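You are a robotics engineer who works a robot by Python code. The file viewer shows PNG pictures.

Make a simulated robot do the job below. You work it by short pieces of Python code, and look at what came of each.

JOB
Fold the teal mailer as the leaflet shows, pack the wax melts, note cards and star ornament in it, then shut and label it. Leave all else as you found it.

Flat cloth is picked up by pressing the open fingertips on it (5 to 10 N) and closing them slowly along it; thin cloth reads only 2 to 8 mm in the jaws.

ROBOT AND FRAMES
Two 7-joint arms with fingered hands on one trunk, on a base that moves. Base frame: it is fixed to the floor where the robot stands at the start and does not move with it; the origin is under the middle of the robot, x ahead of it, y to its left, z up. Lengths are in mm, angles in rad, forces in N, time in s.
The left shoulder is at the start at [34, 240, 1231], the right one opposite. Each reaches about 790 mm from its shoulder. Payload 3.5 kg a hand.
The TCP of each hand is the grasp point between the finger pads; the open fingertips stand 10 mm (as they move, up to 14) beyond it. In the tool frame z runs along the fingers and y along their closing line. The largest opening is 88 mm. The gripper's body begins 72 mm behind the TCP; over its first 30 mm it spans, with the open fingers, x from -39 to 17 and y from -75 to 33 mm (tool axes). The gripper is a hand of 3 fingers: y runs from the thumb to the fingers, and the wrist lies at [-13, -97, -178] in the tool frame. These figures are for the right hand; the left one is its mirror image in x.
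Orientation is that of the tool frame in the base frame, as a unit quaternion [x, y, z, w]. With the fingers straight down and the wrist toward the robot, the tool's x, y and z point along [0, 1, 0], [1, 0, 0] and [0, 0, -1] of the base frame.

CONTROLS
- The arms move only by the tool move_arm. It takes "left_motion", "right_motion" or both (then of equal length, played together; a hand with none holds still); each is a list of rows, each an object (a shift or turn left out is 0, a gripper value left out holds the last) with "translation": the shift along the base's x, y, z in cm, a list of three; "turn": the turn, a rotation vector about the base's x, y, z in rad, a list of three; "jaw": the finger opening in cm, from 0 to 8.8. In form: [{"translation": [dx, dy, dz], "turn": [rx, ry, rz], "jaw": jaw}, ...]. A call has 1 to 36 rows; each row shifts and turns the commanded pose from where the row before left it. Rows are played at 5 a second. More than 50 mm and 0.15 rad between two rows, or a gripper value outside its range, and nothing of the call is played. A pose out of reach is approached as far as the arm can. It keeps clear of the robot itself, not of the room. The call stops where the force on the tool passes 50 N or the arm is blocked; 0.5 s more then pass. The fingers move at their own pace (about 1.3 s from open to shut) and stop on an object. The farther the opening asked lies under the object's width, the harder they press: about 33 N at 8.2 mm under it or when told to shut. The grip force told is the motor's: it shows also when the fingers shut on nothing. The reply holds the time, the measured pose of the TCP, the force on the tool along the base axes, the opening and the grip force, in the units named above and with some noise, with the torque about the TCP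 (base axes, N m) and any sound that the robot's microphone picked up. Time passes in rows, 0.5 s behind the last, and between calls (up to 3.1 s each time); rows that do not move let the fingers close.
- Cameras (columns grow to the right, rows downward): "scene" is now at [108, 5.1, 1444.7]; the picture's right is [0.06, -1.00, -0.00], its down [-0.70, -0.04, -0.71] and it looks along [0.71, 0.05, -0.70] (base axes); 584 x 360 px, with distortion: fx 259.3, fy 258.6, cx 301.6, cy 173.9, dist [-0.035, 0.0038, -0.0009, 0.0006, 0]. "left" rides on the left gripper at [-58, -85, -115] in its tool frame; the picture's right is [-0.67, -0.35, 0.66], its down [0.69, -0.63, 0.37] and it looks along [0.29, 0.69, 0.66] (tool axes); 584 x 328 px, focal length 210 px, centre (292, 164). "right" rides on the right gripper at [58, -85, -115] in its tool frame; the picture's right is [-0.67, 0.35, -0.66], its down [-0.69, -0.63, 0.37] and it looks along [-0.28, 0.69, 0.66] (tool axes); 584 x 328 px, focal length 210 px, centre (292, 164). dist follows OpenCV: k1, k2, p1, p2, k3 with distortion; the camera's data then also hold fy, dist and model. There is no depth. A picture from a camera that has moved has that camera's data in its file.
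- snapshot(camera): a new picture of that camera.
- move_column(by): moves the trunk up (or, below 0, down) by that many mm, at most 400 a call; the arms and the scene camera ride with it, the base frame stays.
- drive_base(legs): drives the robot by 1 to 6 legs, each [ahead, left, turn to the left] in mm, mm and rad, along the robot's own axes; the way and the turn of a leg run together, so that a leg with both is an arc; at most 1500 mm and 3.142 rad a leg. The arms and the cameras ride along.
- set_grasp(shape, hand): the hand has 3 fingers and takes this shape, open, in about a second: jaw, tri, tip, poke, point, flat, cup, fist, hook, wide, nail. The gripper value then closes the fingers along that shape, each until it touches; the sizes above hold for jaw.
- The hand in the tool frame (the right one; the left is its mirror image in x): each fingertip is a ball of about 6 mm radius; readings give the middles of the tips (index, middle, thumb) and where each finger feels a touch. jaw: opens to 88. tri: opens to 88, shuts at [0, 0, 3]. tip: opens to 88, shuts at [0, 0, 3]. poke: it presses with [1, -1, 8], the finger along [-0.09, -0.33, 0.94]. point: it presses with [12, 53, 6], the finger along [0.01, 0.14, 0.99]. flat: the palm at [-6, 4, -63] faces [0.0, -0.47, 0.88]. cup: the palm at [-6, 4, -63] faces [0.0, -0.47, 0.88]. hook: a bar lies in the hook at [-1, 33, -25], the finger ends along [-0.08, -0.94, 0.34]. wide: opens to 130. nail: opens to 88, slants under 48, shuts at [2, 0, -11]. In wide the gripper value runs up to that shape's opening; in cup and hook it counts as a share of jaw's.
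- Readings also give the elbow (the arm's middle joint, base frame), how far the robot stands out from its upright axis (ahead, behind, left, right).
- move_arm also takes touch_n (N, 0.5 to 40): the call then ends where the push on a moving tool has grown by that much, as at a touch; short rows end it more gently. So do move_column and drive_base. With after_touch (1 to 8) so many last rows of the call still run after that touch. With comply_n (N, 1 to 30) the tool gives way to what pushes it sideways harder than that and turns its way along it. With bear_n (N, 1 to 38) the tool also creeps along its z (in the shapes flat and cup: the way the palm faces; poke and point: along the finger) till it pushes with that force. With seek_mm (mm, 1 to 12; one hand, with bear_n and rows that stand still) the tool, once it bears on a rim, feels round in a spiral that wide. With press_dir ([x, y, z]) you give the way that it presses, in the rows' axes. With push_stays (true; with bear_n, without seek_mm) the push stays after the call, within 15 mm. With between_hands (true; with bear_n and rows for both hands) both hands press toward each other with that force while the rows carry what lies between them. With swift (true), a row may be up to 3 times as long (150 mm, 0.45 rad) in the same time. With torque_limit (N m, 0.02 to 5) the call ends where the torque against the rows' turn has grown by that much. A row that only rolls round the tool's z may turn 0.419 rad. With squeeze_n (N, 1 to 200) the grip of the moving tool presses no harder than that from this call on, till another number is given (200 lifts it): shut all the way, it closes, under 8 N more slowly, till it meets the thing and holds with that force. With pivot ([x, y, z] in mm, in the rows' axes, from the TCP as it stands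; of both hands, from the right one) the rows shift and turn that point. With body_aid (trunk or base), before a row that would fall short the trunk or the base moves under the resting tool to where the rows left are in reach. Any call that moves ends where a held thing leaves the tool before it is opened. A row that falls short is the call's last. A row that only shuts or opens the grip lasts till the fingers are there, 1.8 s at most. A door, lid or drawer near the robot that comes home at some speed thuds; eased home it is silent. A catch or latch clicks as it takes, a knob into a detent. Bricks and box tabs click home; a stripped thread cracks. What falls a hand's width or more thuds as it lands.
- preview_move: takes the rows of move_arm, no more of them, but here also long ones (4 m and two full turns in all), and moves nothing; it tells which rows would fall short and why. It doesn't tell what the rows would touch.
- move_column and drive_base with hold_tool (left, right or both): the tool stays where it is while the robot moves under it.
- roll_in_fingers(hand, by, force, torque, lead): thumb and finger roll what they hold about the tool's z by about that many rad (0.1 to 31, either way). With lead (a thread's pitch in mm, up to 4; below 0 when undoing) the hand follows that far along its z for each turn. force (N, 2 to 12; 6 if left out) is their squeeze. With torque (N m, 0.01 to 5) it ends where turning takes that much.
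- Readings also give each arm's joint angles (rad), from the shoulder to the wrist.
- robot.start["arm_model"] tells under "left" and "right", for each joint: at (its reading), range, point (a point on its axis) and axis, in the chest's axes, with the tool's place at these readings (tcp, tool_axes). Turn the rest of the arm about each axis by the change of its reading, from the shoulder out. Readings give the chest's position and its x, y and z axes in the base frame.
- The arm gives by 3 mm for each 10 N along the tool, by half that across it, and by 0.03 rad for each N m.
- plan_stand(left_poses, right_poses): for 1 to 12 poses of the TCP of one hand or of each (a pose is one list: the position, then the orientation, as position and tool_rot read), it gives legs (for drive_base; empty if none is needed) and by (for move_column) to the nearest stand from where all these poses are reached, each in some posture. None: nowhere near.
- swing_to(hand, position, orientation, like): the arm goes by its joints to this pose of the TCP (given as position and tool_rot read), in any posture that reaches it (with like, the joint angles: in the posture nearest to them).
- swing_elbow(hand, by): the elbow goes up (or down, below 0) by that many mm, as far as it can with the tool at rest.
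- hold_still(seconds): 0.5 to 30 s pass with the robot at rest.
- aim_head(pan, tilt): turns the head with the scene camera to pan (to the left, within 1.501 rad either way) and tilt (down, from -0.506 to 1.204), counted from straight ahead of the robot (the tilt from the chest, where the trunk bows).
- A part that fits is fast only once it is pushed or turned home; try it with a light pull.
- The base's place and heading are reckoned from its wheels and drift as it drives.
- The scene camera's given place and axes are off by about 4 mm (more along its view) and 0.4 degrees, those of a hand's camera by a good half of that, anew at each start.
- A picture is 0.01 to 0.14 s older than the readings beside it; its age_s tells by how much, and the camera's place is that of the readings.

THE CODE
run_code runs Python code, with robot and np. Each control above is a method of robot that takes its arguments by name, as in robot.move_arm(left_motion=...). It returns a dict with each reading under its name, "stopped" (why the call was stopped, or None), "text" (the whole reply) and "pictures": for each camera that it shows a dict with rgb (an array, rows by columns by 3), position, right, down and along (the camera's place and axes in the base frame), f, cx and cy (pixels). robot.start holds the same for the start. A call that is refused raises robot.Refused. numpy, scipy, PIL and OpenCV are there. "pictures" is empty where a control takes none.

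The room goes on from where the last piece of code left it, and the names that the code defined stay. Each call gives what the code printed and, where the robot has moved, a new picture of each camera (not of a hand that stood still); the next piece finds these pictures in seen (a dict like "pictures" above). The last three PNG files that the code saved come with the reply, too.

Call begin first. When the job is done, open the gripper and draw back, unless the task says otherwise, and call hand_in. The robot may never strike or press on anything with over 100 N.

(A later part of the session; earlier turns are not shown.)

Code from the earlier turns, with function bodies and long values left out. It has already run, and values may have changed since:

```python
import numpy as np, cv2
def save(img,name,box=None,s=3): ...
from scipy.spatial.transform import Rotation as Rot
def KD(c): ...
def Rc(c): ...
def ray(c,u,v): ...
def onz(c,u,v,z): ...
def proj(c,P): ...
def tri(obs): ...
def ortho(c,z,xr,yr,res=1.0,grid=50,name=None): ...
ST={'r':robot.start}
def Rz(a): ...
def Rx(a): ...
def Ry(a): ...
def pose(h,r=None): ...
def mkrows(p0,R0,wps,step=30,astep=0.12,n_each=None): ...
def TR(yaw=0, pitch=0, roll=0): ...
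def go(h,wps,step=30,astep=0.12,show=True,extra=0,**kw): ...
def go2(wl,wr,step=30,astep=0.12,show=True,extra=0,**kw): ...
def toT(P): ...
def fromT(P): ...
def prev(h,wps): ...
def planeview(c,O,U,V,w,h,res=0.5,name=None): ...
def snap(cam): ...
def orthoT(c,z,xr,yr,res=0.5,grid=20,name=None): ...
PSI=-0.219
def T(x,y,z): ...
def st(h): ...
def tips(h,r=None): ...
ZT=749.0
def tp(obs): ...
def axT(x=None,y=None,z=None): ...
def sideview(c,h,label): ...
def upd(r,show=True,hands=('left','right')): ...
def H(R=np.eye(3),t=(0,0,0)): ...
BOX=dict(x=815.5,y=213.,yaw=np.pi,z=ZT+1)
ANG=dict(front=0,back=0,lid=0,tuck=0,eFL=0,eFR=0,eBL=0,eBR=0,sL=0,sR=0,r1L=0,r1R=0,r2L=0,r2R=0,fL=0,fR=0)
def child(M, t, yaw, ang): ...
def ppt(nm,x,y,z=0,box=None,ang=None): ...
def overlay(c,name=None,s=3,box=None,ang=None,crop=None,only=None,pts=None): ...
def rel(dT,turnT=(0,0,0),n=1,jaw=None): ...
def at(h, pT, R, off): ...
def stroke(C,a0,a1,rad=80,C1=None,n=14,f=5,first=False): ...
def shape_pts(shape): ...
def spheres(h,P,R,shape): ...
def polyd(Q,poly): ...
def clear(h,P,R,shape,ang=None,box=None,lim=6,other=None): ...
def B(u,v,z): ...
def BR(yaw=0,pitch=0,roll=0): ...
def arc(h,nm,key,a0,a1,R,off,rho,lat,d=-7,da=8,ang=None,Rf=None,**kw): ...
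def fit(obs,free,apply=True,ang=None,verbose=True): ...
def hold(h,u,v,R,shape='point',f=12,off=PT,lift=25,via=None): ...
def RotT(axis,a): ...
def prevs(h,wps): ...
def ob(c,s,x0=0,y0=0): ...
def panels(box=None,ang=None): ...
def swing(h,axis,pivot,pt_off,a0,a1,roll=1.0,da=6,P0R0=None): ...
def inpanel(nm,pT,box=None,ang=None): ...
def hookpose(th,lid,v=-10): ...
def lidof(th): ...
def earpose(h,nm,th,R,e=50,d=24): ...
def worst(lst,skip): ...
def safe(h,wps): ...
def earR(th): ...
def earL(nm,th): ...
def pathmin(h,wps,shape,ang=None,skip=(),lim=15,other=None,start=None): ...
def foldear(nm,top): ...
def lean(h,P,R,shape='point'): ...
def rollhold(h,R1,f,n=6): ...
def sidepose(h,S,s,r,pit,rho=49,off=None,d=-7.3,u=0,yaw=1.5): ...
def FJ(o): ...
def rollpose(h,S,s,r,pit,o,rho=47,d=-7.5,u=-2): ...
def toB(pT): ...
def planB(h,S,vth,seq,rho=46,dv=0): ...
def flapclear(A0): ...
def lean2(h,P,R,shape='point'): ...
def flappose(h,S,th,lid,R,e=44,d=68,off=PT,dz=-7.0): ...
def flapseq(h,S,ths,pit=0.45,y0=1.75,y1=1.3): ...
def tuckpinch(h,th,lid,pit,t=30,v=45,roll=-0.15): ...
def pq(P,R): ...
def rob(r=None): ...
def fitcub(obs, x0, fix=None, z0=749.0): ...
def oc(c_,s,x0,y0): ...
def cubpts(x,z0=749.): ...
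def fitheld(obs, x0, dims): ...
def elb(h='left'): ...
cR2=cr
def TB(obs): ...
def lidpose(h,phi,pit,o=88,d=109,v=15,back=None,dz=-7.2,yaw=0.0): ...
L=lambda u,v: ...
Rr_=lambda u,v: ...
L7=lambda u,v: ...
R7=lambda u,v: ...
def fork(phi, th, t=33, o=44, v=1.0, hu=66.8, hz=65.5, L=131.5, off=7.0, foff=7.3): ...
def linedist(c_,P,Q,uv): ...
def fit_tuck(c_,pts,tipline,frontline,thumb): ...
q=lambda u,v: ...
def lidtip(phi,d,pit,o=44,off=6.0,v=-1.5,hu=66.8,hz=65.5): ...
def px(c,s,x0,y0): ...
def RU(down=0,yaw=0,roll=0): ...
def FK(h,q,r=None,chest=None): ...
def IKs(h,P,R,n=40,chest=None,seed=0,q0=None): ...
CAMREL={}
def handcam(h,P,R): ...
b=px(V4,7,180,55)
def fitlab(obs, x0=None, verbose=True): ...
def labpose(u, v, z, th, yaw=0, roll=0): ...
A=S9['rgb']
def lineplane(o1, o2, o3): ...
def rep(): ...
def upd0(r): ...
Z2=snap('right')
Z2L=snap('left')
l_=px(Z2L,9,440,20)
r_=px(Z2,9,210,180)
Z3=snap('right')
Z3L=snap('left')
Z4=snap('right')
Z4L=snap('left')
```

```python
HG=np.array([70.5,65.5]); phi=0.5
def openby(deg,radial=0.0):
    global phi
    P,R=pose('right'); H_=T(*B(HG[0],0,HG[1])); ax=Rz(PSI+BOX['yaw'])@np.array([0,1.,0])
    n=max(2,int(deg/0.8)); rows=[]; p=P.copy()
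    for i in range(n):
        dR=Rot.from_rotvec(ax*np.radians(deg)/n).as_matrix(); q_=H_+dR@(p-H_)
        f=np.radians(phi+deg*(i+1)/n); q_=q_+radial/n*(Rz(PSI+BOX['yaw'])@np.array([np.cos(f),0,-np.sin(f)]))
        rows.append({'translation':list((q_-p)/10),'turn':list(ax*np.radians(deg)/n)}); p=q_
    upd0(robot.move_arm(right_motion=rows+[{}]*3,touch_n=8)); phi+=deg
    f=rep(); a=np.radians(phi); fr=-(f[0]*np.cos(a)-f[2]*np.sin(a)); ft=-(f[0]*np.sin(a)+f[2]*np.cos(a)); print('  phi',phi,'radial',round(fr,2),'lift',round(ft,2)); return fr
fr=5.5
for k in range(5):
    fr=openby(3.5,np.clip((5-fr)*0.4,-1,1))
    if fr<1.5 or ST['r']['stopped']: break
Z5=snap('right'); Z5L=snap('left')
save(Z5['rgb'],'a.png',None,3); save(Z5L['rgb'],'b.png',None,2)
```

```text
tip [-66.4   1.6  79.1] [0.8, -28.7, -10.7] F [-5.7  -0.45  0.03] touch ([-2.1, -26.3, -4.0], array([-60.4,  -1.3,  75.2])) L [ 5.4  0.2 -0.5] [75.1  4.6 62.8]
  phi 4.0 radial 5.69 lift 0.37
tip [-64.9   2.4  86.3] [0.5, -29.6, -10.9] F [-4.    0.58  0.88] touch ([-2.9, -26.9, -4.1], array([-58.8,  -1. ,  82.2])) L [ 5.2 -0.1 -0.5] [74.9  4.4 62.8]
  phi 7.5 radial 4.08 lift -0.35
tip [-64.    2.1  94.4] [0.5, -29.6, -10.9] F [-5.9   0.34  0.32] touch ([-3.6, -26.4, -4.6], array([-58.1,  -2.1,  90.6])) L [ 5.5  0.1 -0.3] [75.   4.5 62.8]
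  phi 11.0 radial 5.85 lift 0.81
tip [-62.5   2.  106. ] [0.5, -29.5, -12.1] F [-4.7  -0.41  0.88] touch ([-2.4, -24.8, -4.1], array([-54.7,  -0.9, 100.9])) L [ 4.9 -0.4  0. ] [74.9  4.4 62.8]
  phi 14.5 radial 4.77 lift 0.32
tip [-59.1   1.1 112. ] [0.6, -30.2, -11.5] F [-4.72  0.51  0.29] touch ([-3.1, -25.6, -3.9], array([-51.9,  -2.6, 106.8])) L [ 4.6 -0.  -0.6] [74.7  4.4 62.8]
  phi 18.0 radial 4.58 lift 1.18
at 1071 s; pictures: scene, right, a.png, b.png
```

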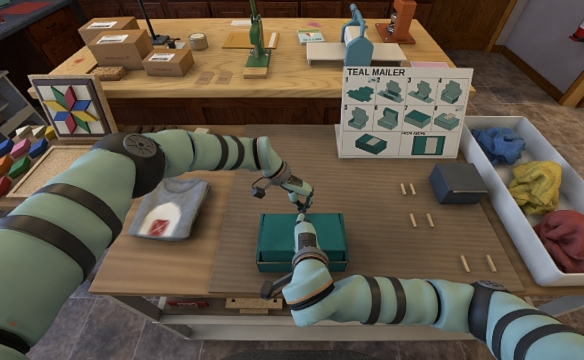

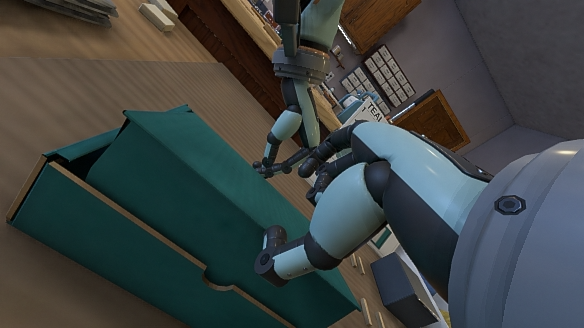

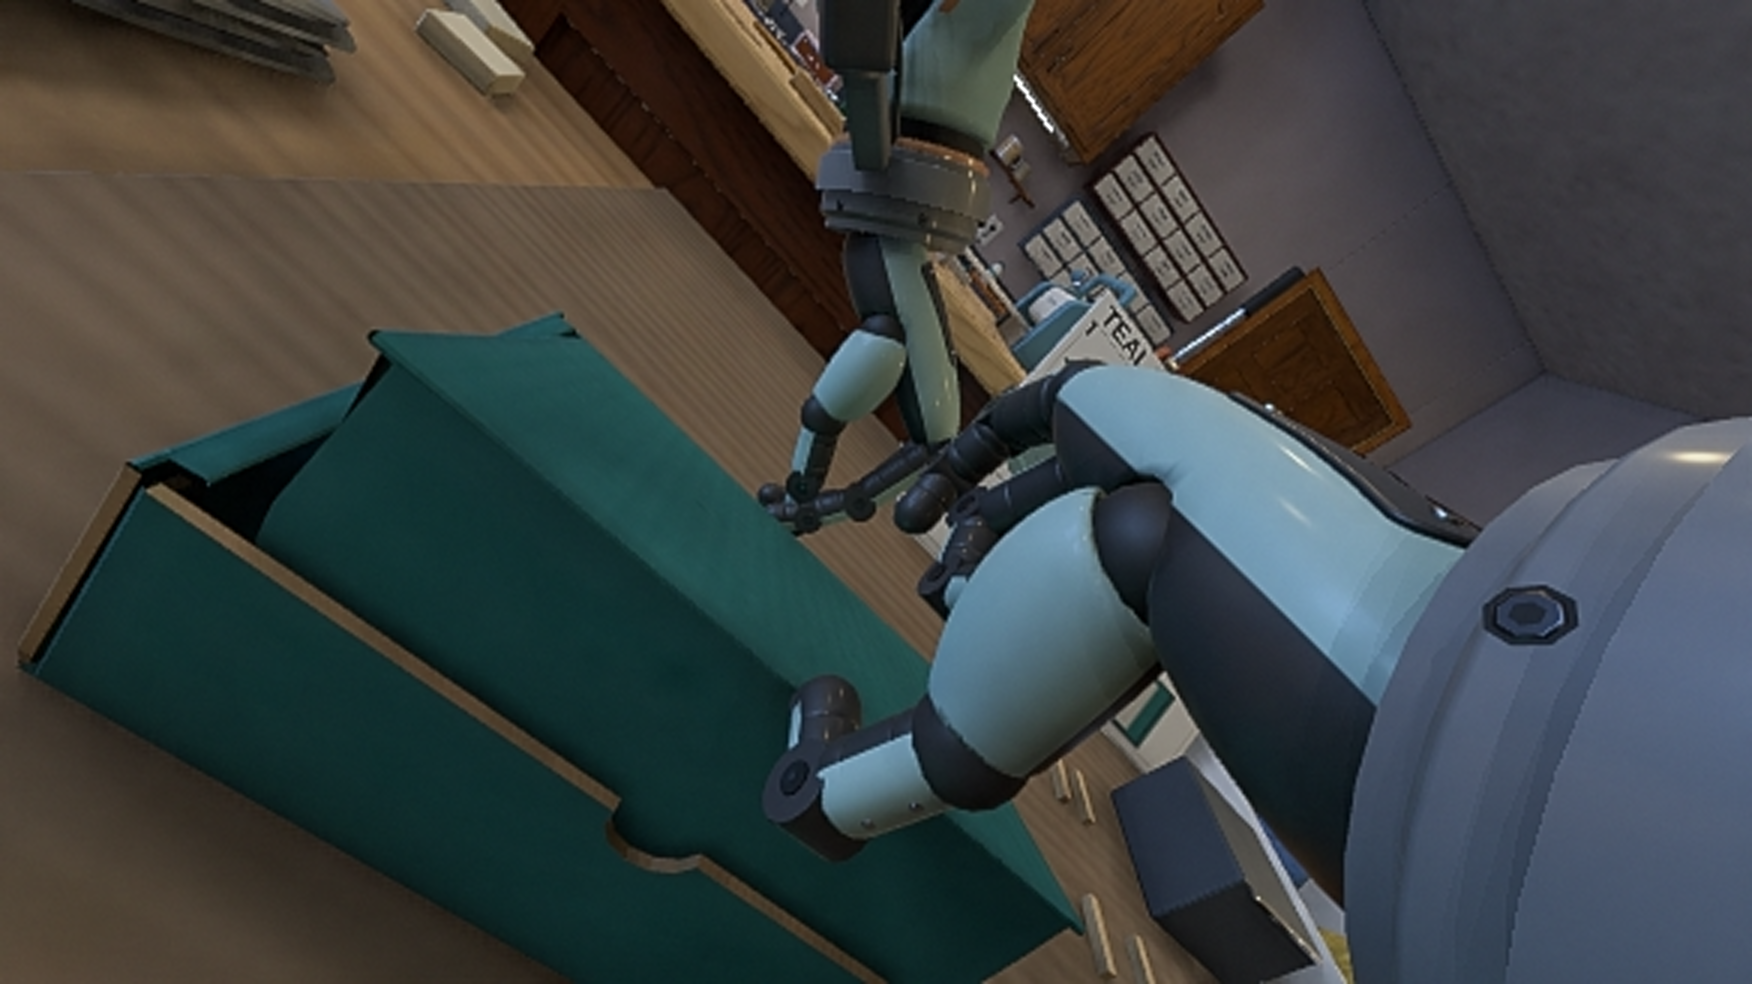

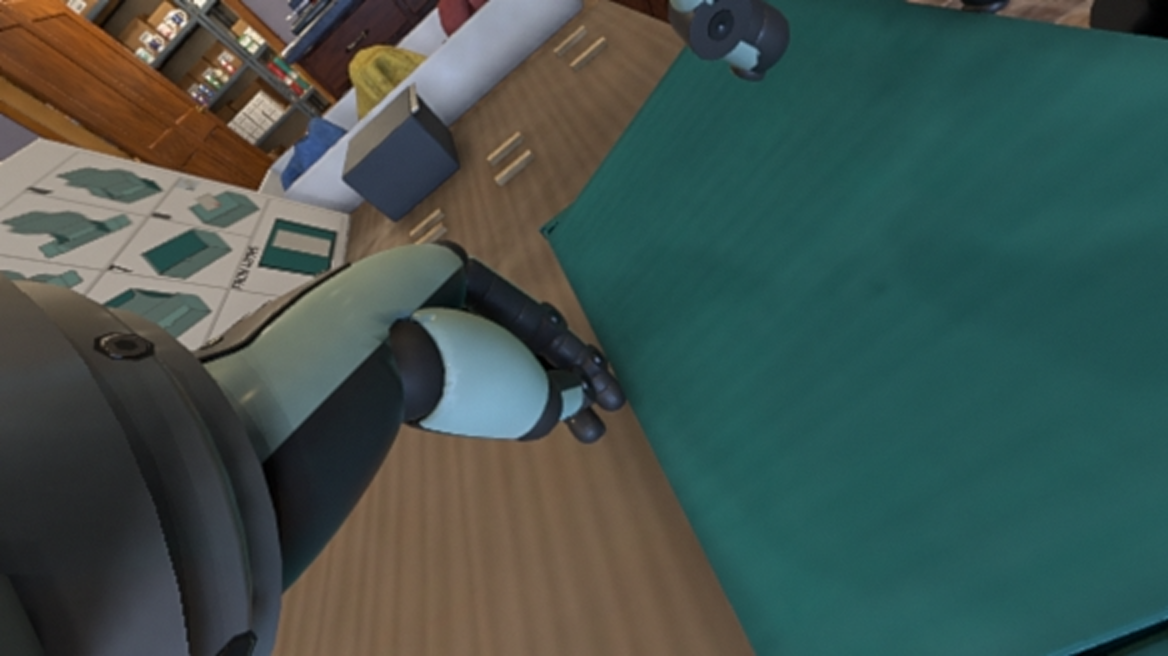

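```python
upd(robot.move_arm(right_motion=rel((-7,0,2.2),n=7)+rel((-15,0,8),n=3)+[{}]*3))
Z6=snap('right')
BOX['x']+=1.0
ANG.update(lid=72,tuck=80,back=90)
overlay(Z6,'a.png',s=3)
def findview(h,eye_list,target,shape,free,n=3000,seed=1,yr=(-1.6,1.6),pr=(-0.2,1.0),rr=(-0.6,0.6),minc=15):
    rng=np.random.default_rng(seed); out=[]
    for i in range(n):
        e=eye_list[rng.integers(len(eye_list))]; y,p,ro=rng.uniform(*yr),rng.uniform(*pr),rng.uniform(*rr)
        R=BR(y,p,ro); P=T(*B(*e))-R@CAMREL[h][1]
        hc=handcam(h,P,R); 
        if (T(*B(*target))-hc['position'])@hc['along']<20: continue
        uv=proj(hc,T(*B(*target)))[0]
        if not(free[0]<uv[0]<free[2] and free[1]<uv[1]<free[3]): continue
        if clear(h,P,R,shape,lim=minc): continue
        out.append((abs(p-0.3)+abs(ro)+0.3*abs(y),e,(round(y,2),round(p,2),round(ro,2)),uv.round(),toB(toT(P)).round()))
    return sorted(out,key=lambda x:x[0])
gap=np.array([-48,-97,78.]); tg=np.array([0,-10,58.]); d=(gap-tg)/np.linalg.norm(gap-tg)
for o in findview('right',[tuple((gap+d*k).round()) for k in (90,120,150,180)],gap,('nail',46),(60,40,240,290),yr=(-0.3,1.6))[:8]: print(o)
```

```text
t=1073.7
 left: T=[686.5 232.7 810.2] F=[-0.3 -0.7  0.8] gap=0.1 gf=25.0 elbow=[ 534.  470. 1151.]
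 right: T=[560.  227.5 871.9] F=[ 0.  -0.5  0.3] gap=45.8 gf=0.0 elbow=[387. -69. 944.]
  > left_mean force: [0.69, 0.16, 0.09]
  > right_mean force: [-0.27, 0.44, -0.16]
  > stops so far: 1
(0.4764808032736934, (np.float64(-119.0), np.float64(-226.0), np.float64(108.0)), (0.8, 0.53, 0.01), array([207.,  69.]), array([  13., -170.,   52.]))
(0.4970000477828365, (np.float64(-119.0), np.float64(-226.0), np.float64(108.0)), (0.69, 0.56, 0.03), array([178.,  57.]), array([  19., -182.,   55.]))
(0.5019642200853872, (np.float64(-105.0), np.float64(-200.0), np.float64(102.0)), (0.63, 0.43, 0.19), array([201.,  52.]), array([  20., -152.,   25.]))
(0.517747979292261, (np.float64(-133.0), np.float64(-252.0), np.float64(114.0)), (0.67, 0.49, 0.13), array([197.,  60.]), array([  -3., -202.,   47.]))
(0.5236167088411596, (np.float64(-133.0), np.float64(-252.0), np.float64(114.0)), (0.86, 0.49, 0.07), array([231.,  84.]), array([ -10., -184.,   50.]))
(0.5358954787640634, (np.float64(-133.0), np.float64(-252.0), np.float64(114.0)), (0.58, 0.38, 0.28), array([202.,  52.]), array([ -14., -202.,   29.]))
(0.5364187026727045, (np.float64(-119.0), np.float64(-226.0), np.float64(108.0)), (0.5, 0.43, 0.26), array([174.,  45.]), array([   8., -187.,   29.]))
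(0.5451111078179286, (np.float64(-133.0), np.float64(-252.0), np.float64(114.0)), (0.43, 0.34, 0.37), array([176.,  43.]), array([ -16., -210.,   22.]))
at 1074 s; pictures: scene, right, a.png
```

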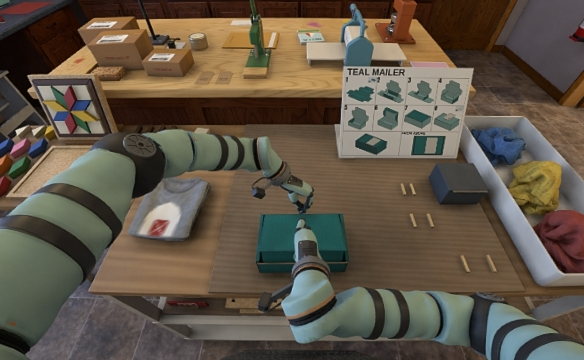

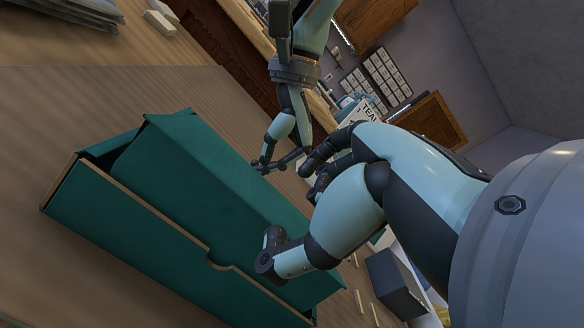

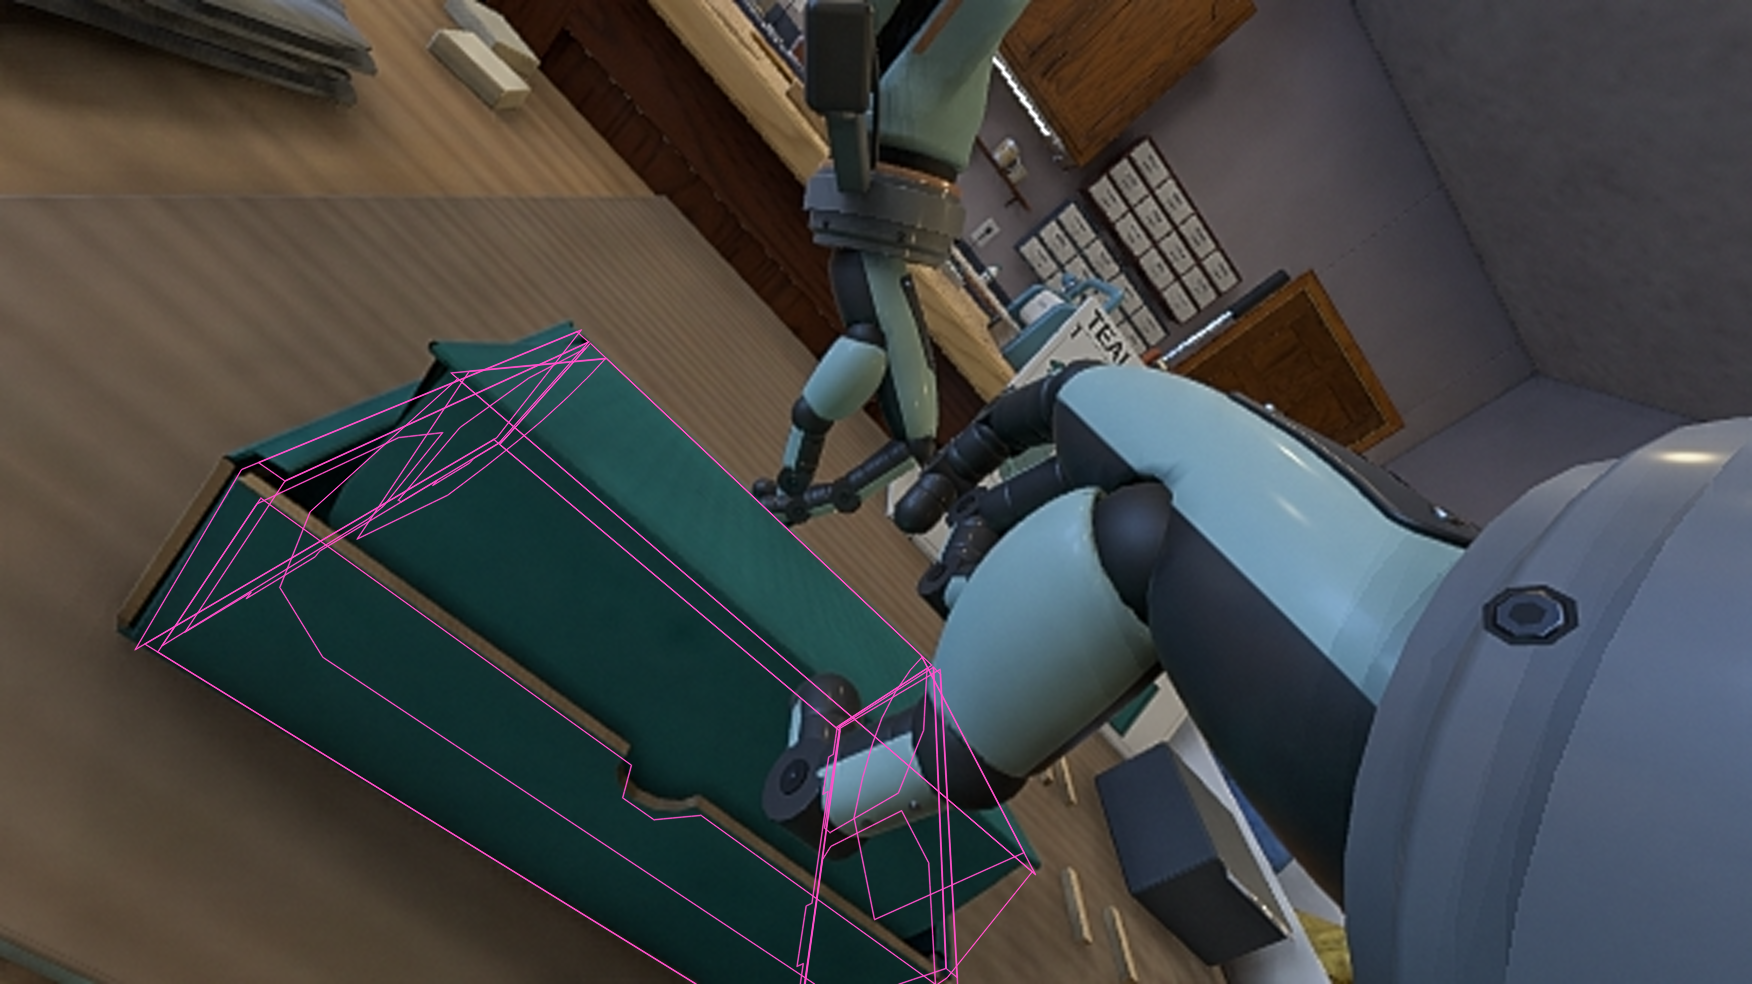

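```python
Rv=BR(0.8,0.5,0); Pv=T(*B(-119,-226,112))-Rv@CAMREL['right'][1]
PR,RR=pose('right')
w=[(PR+fromT((-5,0,35)),RR),(Pv+fromT((0,0,100)),Rv),(Pv,Rv)]
print(pathmin('right',w,('nail',46),lim=25,other=('left',*pose('left'),('jaw',0)))); safe('right',w)
go('right',w,step=25,extra=2)
Z7=snap('right')
save(Z7['rgb'],'a.png',None,3)
g=(255*(Z7['rgb']/255.)**0.45).astype(np.uint8); uv=proj(Z7,T(*B(*gap)))[0].astype(int); print(uv)
save(g,'b.png',(max(0,uv[0]-60),max(0,uv[1]-50),uv[0]+60,uv[1]+50),9)
```

```text
{}
  > stops so far: 1
t=1077.7
 right: T=[623.8  54.3 802.7] F=[-0.2  0.5 -0.5] gap=45.8 gf=0.1 elbow=[ 338. -257. 1052.]
  > left_mean force: [0.26, -0.01, 0.13]
  > right_mean force: [0.29, 0.04, -0.21]
  > stops so far: 1
[204  70]
at 1078 s; pictures: scene, right, a.png, b.png
```

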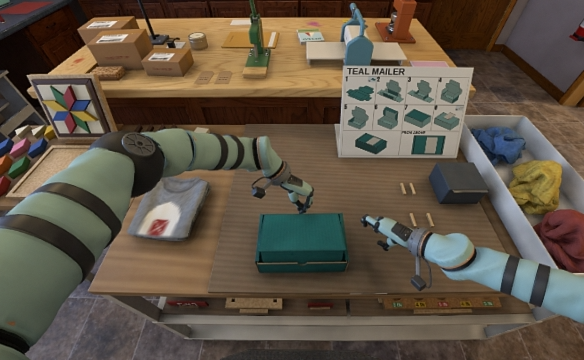

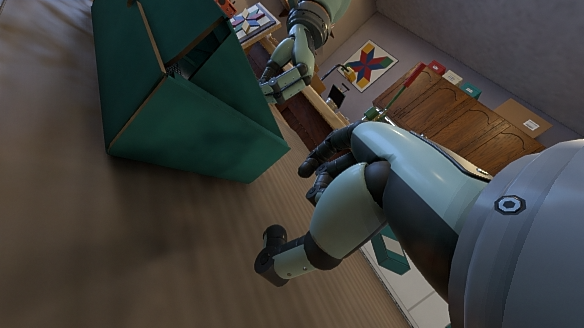

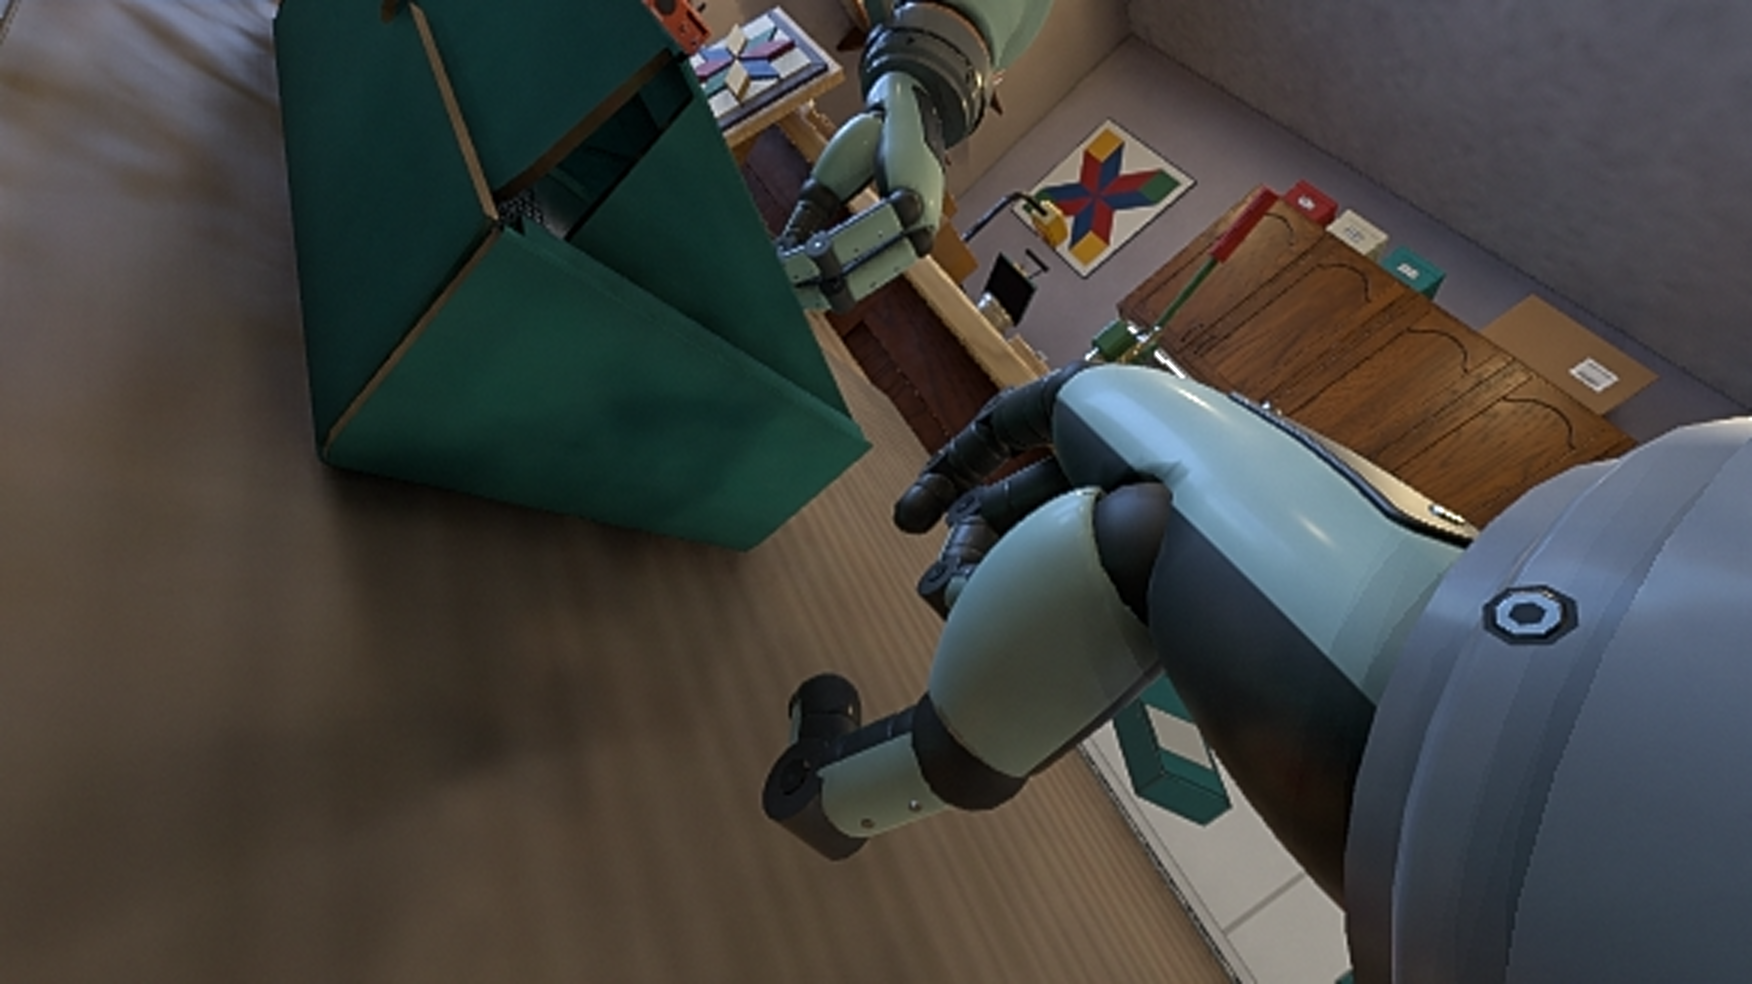

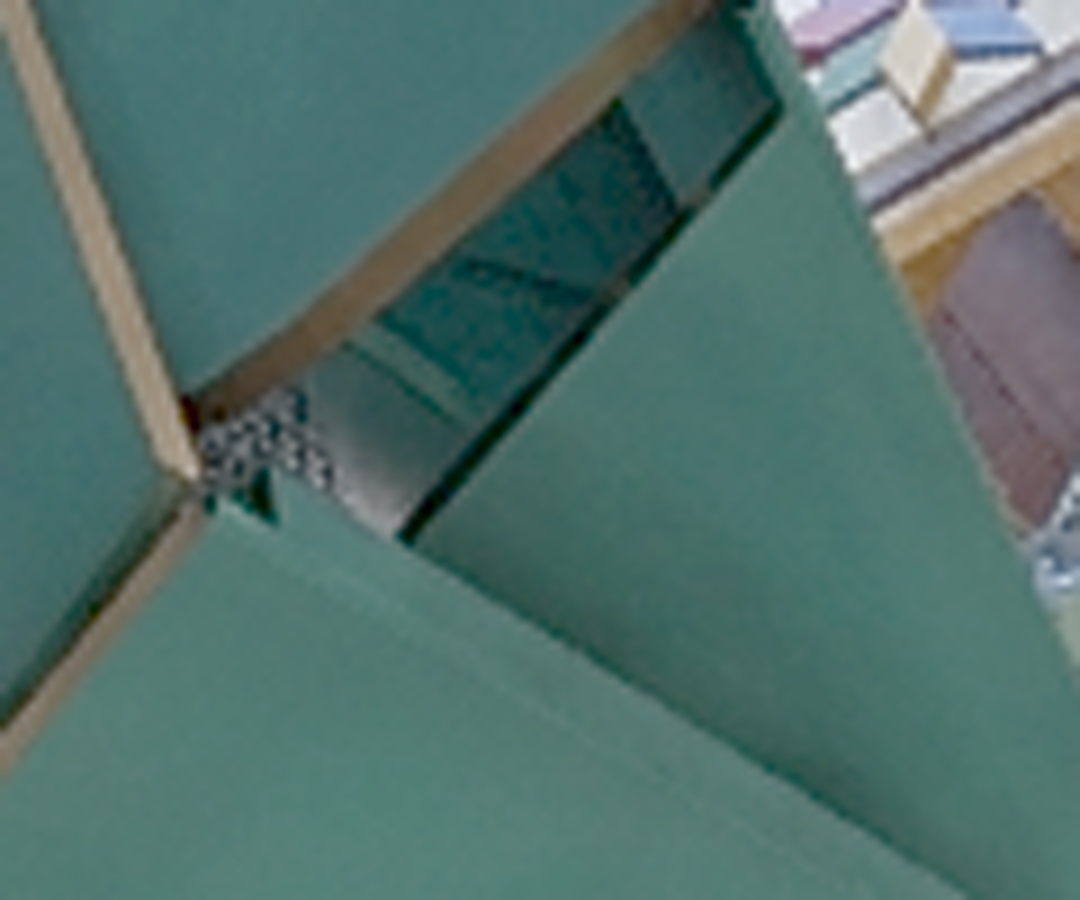

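```python
PR,RR=pose('right')
go('right',[(PR+fromT((0,12,28)),RR)],step=10,extra=2)
Z8=snap('right')
g=(255*(Z8['rgb']/255.)**0.5).astype(np.uint8); uv=proj(Z8,T(*B(*gap)))[0].astype(int); print(uv)
save(g,'b.png',(max(0,uv[0]-50),max(0,uv[1]-45),uv[0]+50,uv[1]+45),10)
```

```text
> stops so far: 1
t=1079.0
 right: T=[625.2  66.  830.6] F=[ 0.   0.4 -0.5] gap=45.8 gf=0.0 elbow=[ 351. -261. 1078.]
  > left_mean force: [0.06, -0.17, -0.06]
  > right_mean force: [-0.08, 0.13, 0.03]
  > stops so far: 1
[181 113]
at 1079 s; pictures: scene, right, b.png
```

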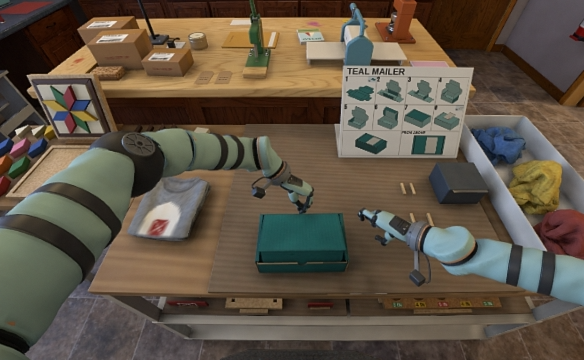

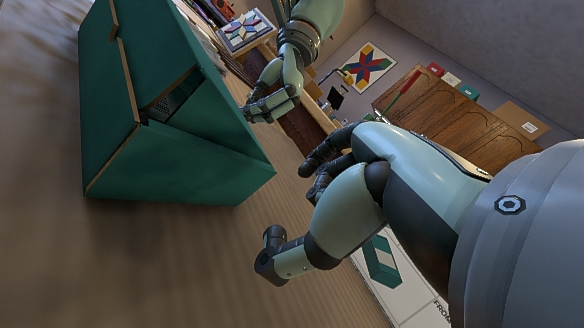

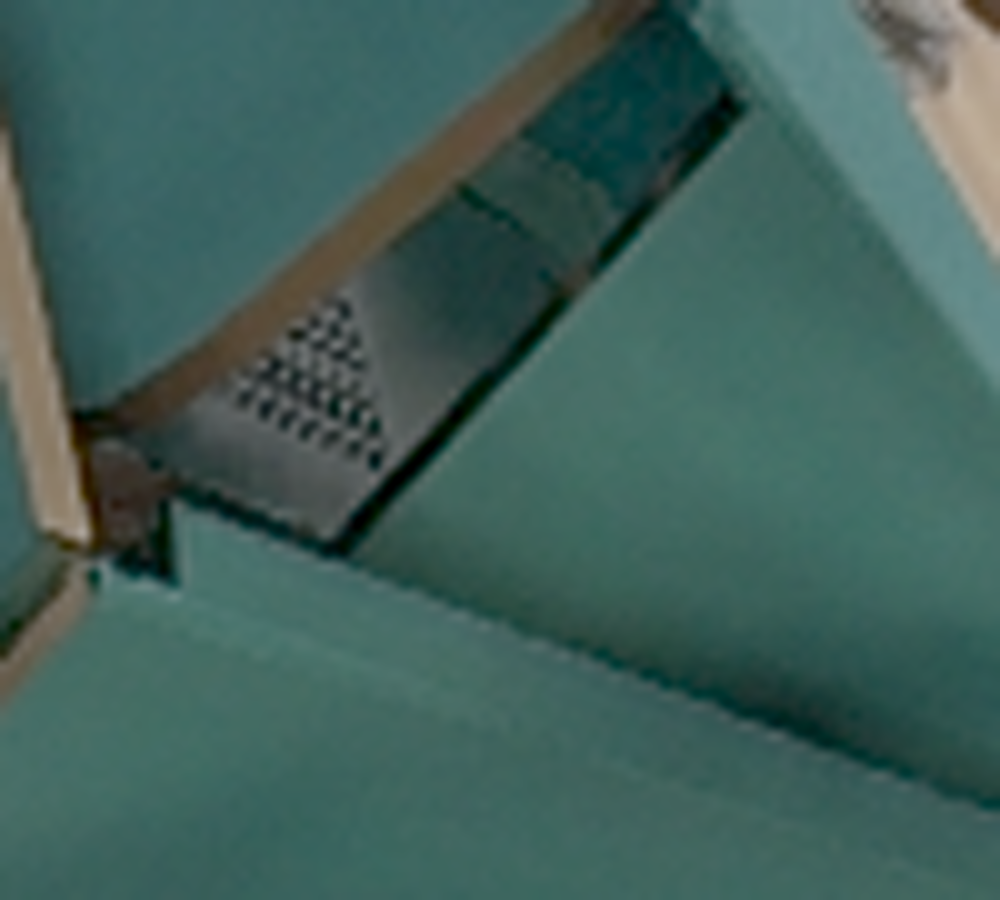

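```python
import linecache,re
keys=sorted([k for k in linecache.cache if re.fullmatch(r'code\d+',k)],key=lambda k:int(k[4:]))
print(keys[0],keys[-1],len(keys))
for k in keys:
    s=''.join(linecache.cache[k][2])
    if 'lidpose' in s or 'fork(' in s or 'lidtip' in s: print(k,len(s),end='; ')
```

```text
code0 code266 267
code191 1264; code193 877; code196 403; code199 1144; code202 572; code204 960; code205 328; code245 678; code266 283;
at 1079 s; pictures: none, as the robot has not moved
```

```python
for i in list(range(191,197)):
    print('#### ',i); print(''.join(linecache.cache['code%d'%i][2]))
print(b if isinstance(b,dict) else '', A if isinstance(A,dict) else '')
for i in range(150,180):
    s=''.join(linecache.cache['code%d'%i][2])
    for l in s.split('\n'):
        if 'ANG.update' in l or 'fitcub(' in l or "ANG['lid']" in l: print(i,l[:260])
save(cR2['rgb'],'a.png',(60,0,440,328),3)
```

```text
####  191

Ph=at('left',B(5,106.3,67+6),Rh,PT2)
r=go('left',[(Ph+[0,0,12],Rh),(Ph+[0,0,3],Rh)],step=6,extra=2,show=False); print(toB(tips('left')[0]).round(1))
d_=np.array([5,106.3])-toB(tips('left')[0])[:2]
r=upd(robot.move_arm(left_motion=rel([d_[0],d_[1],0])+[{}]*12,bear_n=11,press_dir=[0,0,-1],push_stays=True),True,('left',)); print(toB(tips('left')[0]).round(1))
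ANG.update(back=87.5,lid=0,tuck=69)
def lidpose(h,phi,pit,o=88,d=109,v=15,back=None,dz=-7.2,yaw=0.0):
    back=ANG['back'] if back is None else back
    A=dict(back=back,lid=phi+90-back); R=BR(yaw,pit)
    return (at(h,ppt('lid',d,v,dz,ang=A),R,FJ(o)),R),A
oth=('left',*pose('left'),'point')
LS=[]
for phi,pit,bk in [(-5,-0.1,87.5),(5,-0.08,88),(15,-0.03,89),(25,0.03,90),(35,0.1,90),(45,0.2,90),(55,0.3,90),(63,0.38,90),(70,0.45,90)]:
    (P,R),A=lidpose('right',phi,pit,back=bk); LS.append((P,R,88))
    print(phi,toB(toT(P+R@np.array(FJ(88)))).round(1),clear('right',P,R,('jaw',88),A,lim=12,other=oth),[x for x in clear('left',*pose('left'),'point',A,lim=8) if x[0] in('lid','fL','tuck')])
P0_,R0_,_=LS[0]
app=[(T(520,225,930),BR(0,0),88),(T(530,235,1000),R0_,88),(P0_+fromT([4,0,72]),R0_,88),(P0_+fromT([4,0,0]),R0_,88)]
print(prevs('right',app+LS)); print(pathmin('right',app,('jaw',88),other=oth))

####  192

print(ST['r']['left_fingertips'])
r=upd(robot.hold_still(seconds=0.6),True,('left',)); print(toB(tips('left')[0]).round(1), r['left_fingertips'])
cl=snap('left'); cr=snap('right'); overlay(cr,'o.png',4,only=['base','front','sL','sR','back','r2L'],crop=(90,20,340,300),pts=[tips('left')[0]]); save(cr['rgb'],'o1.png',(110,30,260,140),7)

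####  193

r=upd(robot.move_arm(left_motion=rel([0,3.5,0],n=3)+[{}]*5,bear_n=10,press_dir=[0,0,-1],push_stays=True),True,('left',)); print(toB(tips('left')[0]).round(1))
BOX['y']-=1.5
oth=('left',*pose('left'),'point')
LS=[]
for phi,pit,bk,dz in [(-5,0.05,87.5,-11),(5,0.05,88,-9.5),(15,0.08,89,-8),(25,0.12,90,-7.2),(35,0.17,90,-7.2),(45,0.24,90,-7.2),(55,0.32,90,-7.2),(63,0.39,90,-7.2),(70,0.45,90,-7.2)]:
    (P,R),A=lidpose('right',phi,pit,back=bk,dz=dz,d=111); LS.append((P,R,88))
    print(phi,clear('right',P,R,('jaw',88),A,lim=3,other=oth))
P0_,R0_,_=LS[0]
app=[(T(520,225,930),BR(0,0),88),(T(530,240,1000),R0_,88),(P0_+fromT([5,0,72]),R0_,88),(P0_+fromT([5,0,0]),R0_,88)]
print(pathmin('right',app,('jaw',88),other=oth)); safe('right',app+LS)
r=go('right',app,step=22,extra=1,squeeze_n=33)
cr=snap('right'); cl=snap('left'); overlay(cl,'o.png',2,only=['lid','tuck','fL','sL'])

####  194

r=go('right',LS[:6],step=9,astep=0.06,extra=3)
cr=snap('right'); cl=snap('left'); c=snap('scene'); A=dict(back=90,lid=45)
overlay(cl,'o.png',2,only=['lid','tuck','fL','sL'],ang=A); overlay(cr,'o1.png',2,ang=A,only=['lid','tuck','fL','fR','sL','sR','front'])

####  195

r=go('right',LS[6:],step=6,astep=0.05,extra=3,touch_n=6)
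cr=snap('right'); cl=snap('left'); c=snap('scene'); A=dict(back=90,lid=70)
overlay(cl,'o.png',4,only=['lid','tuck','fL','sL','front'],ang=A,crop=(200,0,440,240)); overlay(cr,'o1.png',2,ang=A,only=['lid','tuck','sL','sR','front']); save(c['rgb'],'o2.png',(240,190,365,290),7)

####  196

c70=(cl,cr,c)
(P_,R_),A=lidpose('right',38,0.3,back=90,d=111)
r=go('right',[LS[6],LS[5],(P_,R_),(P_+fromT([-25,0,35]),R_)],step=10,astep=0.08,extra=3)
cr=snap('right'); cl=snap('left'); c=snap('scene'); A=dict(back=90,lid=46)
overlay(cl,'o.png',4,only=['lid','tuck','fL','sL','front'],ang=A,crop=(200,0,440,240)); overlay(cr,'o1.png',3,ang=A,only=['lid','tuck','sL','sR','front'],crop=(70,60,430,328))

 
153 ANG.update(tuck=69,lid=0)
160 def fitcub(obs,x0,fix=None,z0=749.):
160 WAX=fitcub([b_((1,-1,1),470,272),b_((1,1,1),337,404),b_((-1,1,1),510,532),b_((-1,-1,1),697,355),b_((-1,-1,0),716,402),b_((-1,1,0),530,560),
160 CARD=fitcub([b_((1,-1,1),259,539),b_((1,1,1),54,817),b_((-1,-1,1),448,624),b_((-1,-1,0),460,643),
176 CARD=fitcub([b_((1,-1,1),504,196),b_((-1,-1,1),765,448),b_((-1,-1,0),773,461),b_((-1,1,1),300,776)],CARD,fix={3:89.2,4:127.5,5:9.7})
at 1079 s; pictures: a.png
```

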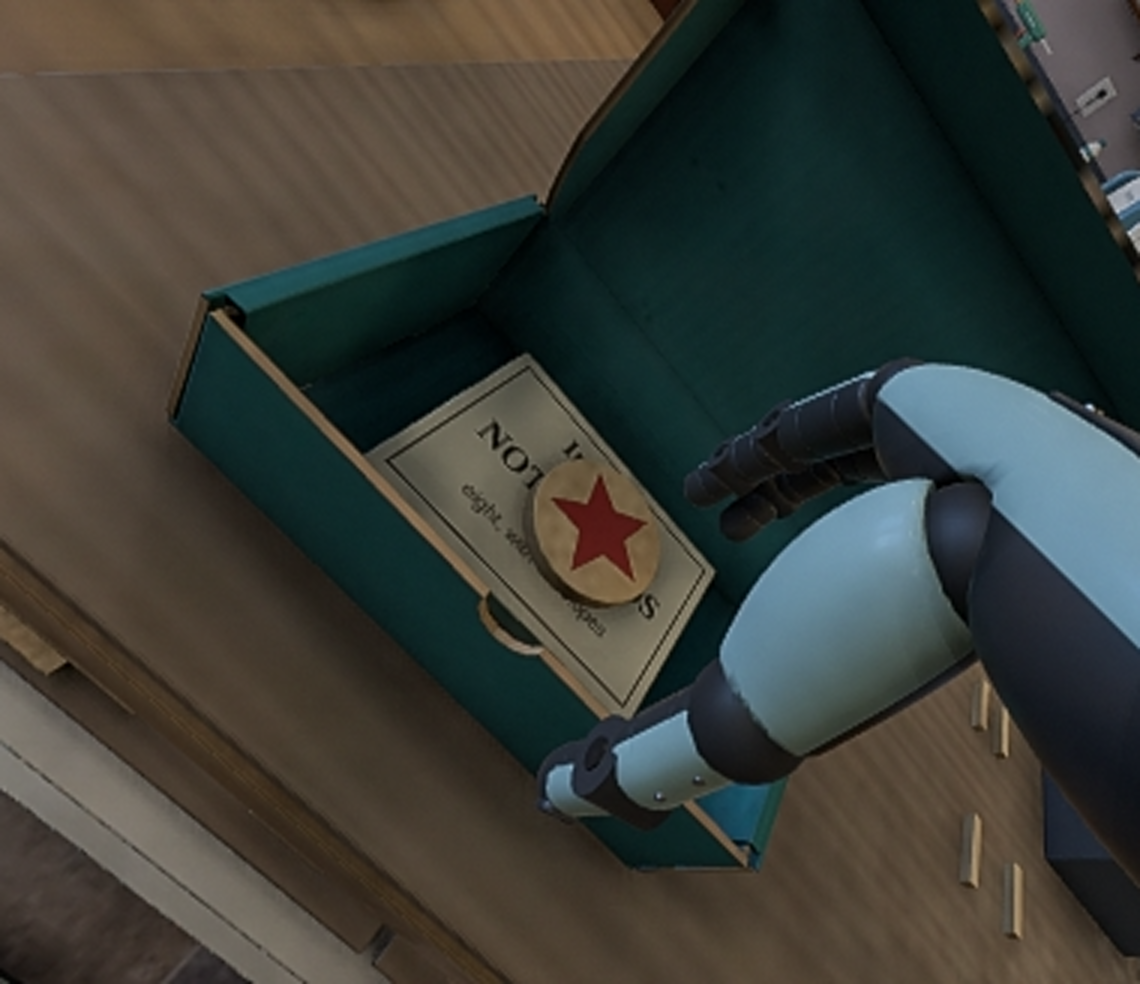

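```python
NT=(-1.5,-26.3,-4.1)
def nailpose(phi_,pit,rad=0.0,t=5.0,v=-1.0,hu=70.5,hz=65.5,L=130.3):
    f=np.radians(phi_); dl=np.array([-np.sin(f),np.cos(f)]); nl=np.array([np.cos(f),np.sin(f)])
    C=np.array([hu-1,hz])+(L+rad)*dl-(t-4.0)*nl
    R=BR(0,pit); return at('right',B(C[0],v,C[1]),R,NT),R
P_,R_=nailpose(71.5,0.42,t=4); print(toT(P_).round(1))
Pa,Ra=nailpose(71.5,0.42,rad=12,t=5.5)
PR,RR=pose('right')
w=[(PR+fromT((-10,0,75)),RR),(Pa+fromT((-15,0,40)),Ra),(Pa,Ra)]
oth=('left',*pose('left'),('jaw',0))
print(pathmin('right',w,('nail',46),lim=20,other=oth)); safe('right',w)
for ph in (40,30,25,20): print(ph,clear('left',*pose('left'),('jaw',0),dict(lid=ph,tuck=72),lim=20))
go('right',w,step=22,extra=2)
for k in range(12):
    d_=np.array([np.sin(np.radians(71.5)),0,-np.cos(np.radians(71.5))])*(4 if k<2 else 1.5)
    upd0(robot.move_arm(right_motion=rel(d_)+[{}]*3,touch_n=10)); f=rep()
    if f[0]<-3.8 or ST['r']['stopped']: break
```

```text
[581.  226.6 862.8]
{'lid': ('th3', 9.0, 2), 'tuck': ('th3', 9.0, 2)}
40 [('back', 'idx2', 4.6), ('back', 'idx3', 0.1), ('back', 'mid2', 15.4), ('back', 'mid3', 13.8), ('back', 'th2', 10.6), ('back', 'th3', 4.3), ('lid', 'idx2', 4.6), ('lid', 'idx3', 1.6), ('lid', 'mid2', 15.4), ('lid', 'mid3', 15.1), ('lid', 'th2', 10.6), ('lid', 'th3', 5.5)]
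30 [('back', 'idx2', 4.6), ('back', 'idx3', 0.1), ('back', 'mid2', 15.4), ('back', 'mid3', 13.8), ('back', 'th2', 10.6), ('back', 'th3', 4.3), ('lid', 'idx1', 18.0), ('lid', 'idx2', 4.4), ('lid', 'idx3', 1.6), ('lid', 'mid2', 15.4), ('lid', 'mid3', 15.1), ('lid', 'th2', 10.3), ('lid', 'th3', 5.5), ('lid', 'cam', 16.7), ('fL', 'cam', 16.9), ('tuck', 'cam', 16.9)]
25 [('back', 'idx2', 4.6), ('back', 'idx3', 0.1), ('back', 'mid2', 15.4), ('back', 'mid3', 13.8), ('back', 'th2', 10.6), ('back', 'th3', 4.3), ('lid', 'idx1', 16.4), ('lid', 'idx2', 4.2), ('lid', 'idx3', 1.6), ('lid', 'mid2', 15.4), ('lid', 'mid3', 15.1), ('lid', 'th2', 9.8), ('lid', 'th3', 5.5), ('lid', 'cam', 5.5), ('fL', 'cam', 6.3), ('tuck', 'cam', 5.5)]
20 [('back', 'idx2', 4.6), ('back', 'idx3', 0.1), ('back', 'mid2', 15.4), ('back', 'mid3', 13.8), ('back', 'th2', 10.6), ('back', 'th3', 4.3), ('lid', 'idx1', 14.5), ('lid', 'idx2', 3.9), ('lid', 'idx3', 1.6), ('lid', 'mid2', 15.4), ('lid', 'mid3', 15.1), ('lid', 'th1', 19.7), ('lid', 'th2', 9.3), ('lid', 'th3', 5.5), ('lid', 'bracket', 9.1), ('lid', 'cam', -5.9), ('fL', 'bracket', 11.2), ('fL', 'cam', -3.8), ('tuck', 'bracket', 9.1), ('tuck', 'cam', -5.9)]
  > stops so far: 1
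t=1082.9
 right: T=[569.5 226.6 864.1] F=[-0.2 -0.   0.1] gap=45.8 gf=0.0 elbow=[401. -74. 950.]
  > left_mean force: [0.18, -0.28, -0.03]
  > right_mean force: [0.09, 0.2, -0.09]
  > stops so far: 1
tip [-66.9  -0.3 112.3] [0.0, -29.1, -10.5] F [-0.01 -0.32  0.29] touch None L [ 0.5 -0.2  0. ] [73.3  4.3 63.2]
tip [-64.1   0.4 111.6] [0.0, -29.1, -10.5] F [-0.2   0.46 -0.01] touch None L [ 0.2 -0.2  0.2] [73.3  4.3 63.2]
tip [-65.    0.  111.2] [0.2, -30.6, -11.1] F [-0.56 -0.41  0.36] touch ([-3.5, -25.8, -4.2], array([-57.8,  -3.7, 106.8])) L [ 0.2 -0.4 -0.2] [73.3  4.3 63.2]
tip [-63.8  -0.6 112.1] [0.2, -30.6, -11.1] F [-2.42  0.14  1.42] touch ([-3.1, -26.9, -4.0], array([-57.5,  -3.8, 107.1])) L [ 1.2  0.  -0.1] [73.4  4.3 63.4]
tip [-63.2   0.8 110.7] [0.2, -30.6, -11.1] F [-4.65 -0.09  1.88] touch ([-3.4, -26.2, -3.6], array([-56.2,  -2.8, 105.7])) L [ 3.1  0.1 -0.7] [74.5  5.1 62.7]
at 1088 s; pictures: scene, right
```

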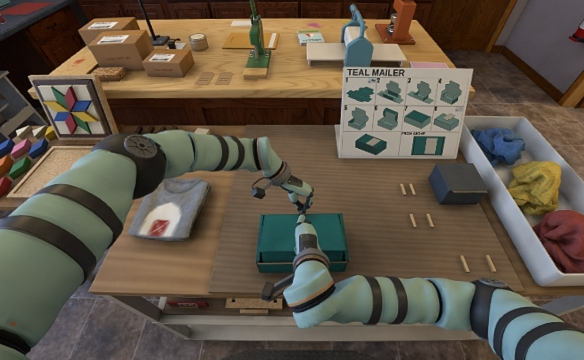

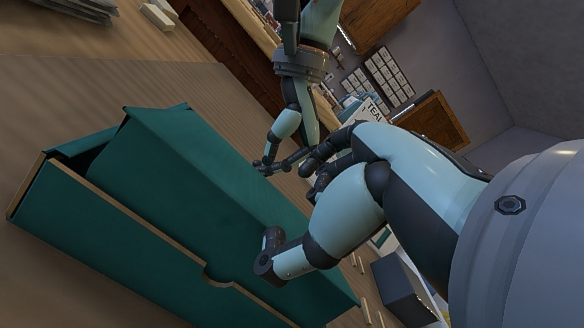

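```python
PL,RL=pose('left'); tipL=T(*tips('left')[0]); dR=RotT((0,0.12,0)) if False else Rot.from_rotvec(fromT((0,0.12,0))).as_matrix()
wl=[(tipL+dR@(PL-tipL),dR@RL)]
safe('left',wl); go('left',wl,astep=0.03,extra=2); rep()
print(clear('left',*pose('left'),('jaw',0),dict(lid=24,tuck=72),lim=20)[-3:])
HG=np.array([69.5,65.5]); opn=17.8
def open2(deg,dpit,radial=0.0):
    global opn
    P,R=pose('right'); H_=T(*B(HG[0],0,HG[1])); ax=Rz(PSI+BOX['yaw'])@np.array([0,1.,0])
    n=max(2,int(abs(deg)/1.0)); rows=[]; p=P.copy(); c=P+R@np.array(NT)
    for i in range(n):
        c=H_+Rot.from_rotvec(ax*np.radians(deg)/n).as_matrix()@(c-H_)
        f=np.radians(opn+deg*(i+1)/n); c=c+radial/n*(Rz(PSI+BOX['yaw'])@np.array([np.cos(f),0,-np.sin(f)]))
        R=Rot.from_rotvec(-ax*dpit/n).as_matrix()@R; q_=c-R@np.array(NT)
        rows.append({'translation':list((q_-p)/10),'turn':list(-ax*dpit/n)}); p=q_
    upd0(robot.move_arm(right_motion=rows+[{}]*3,touch_n=8)); opn+=deg
    f=rep(); a=np.radians(opn); fr=-(f[0]*np.cos(a)-f[2]*np.sin(a)); ft=-(f[0]*np.sin(a)+f[2]*np.cos(a)); print('  open',round(opn,1),'radial',round(fr,2),'lift',round(ft,2),ST['r']['stopped']); return fr
fr=4.5
for k in range(8):
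    fr=open2(5.9,-0.05,np.clip((4.5-fr)*0.4,-1,1))
    if fr<1.2 or ST['r']['stopped']: break
```

```text
> stops so far: 1
t=1089.5
 left: T=[689.2 232.7 809.9] F=[ 4.8 -0.2 -0.1] gap=0.1 gf=24.6 elbow=[ 532.  441. 1126.]
  > left_mean force: [4.61, -1.4, -0.21]
  > right_mean force: [-5.54, 0.63, 1.11]
  > right_touch: [-, -, [-3.4, -24.6, -3.8]]
  > stops so far: 1
tip [-61.3   0.1 111.1] [-0.4, -28.4, -10.9] F [-5.54 -0.59  1.11] touch ([-3.4, -24.6, -3.8], array([-55. ,  -2.9, 106.2])) L [ 4.8 -0.4 -0.2] [74.3  5.7 61.6]
[('lid', 'cam', 19.0), ('fL', 'cam', 19.1), ('tuck', 'cam', 19.3)]
tip [-54.7  -0.3 123.3] [-0.3, -29.4, -11.0] F [ 0.14 -0.12 -0.26] touch None L [0.1 0.5 0.1] [74.2  4.8 61.7]
  open 23.7 radial -0.23 lift 0.18 None
at 1091 s; pictures: scene, right, left
```

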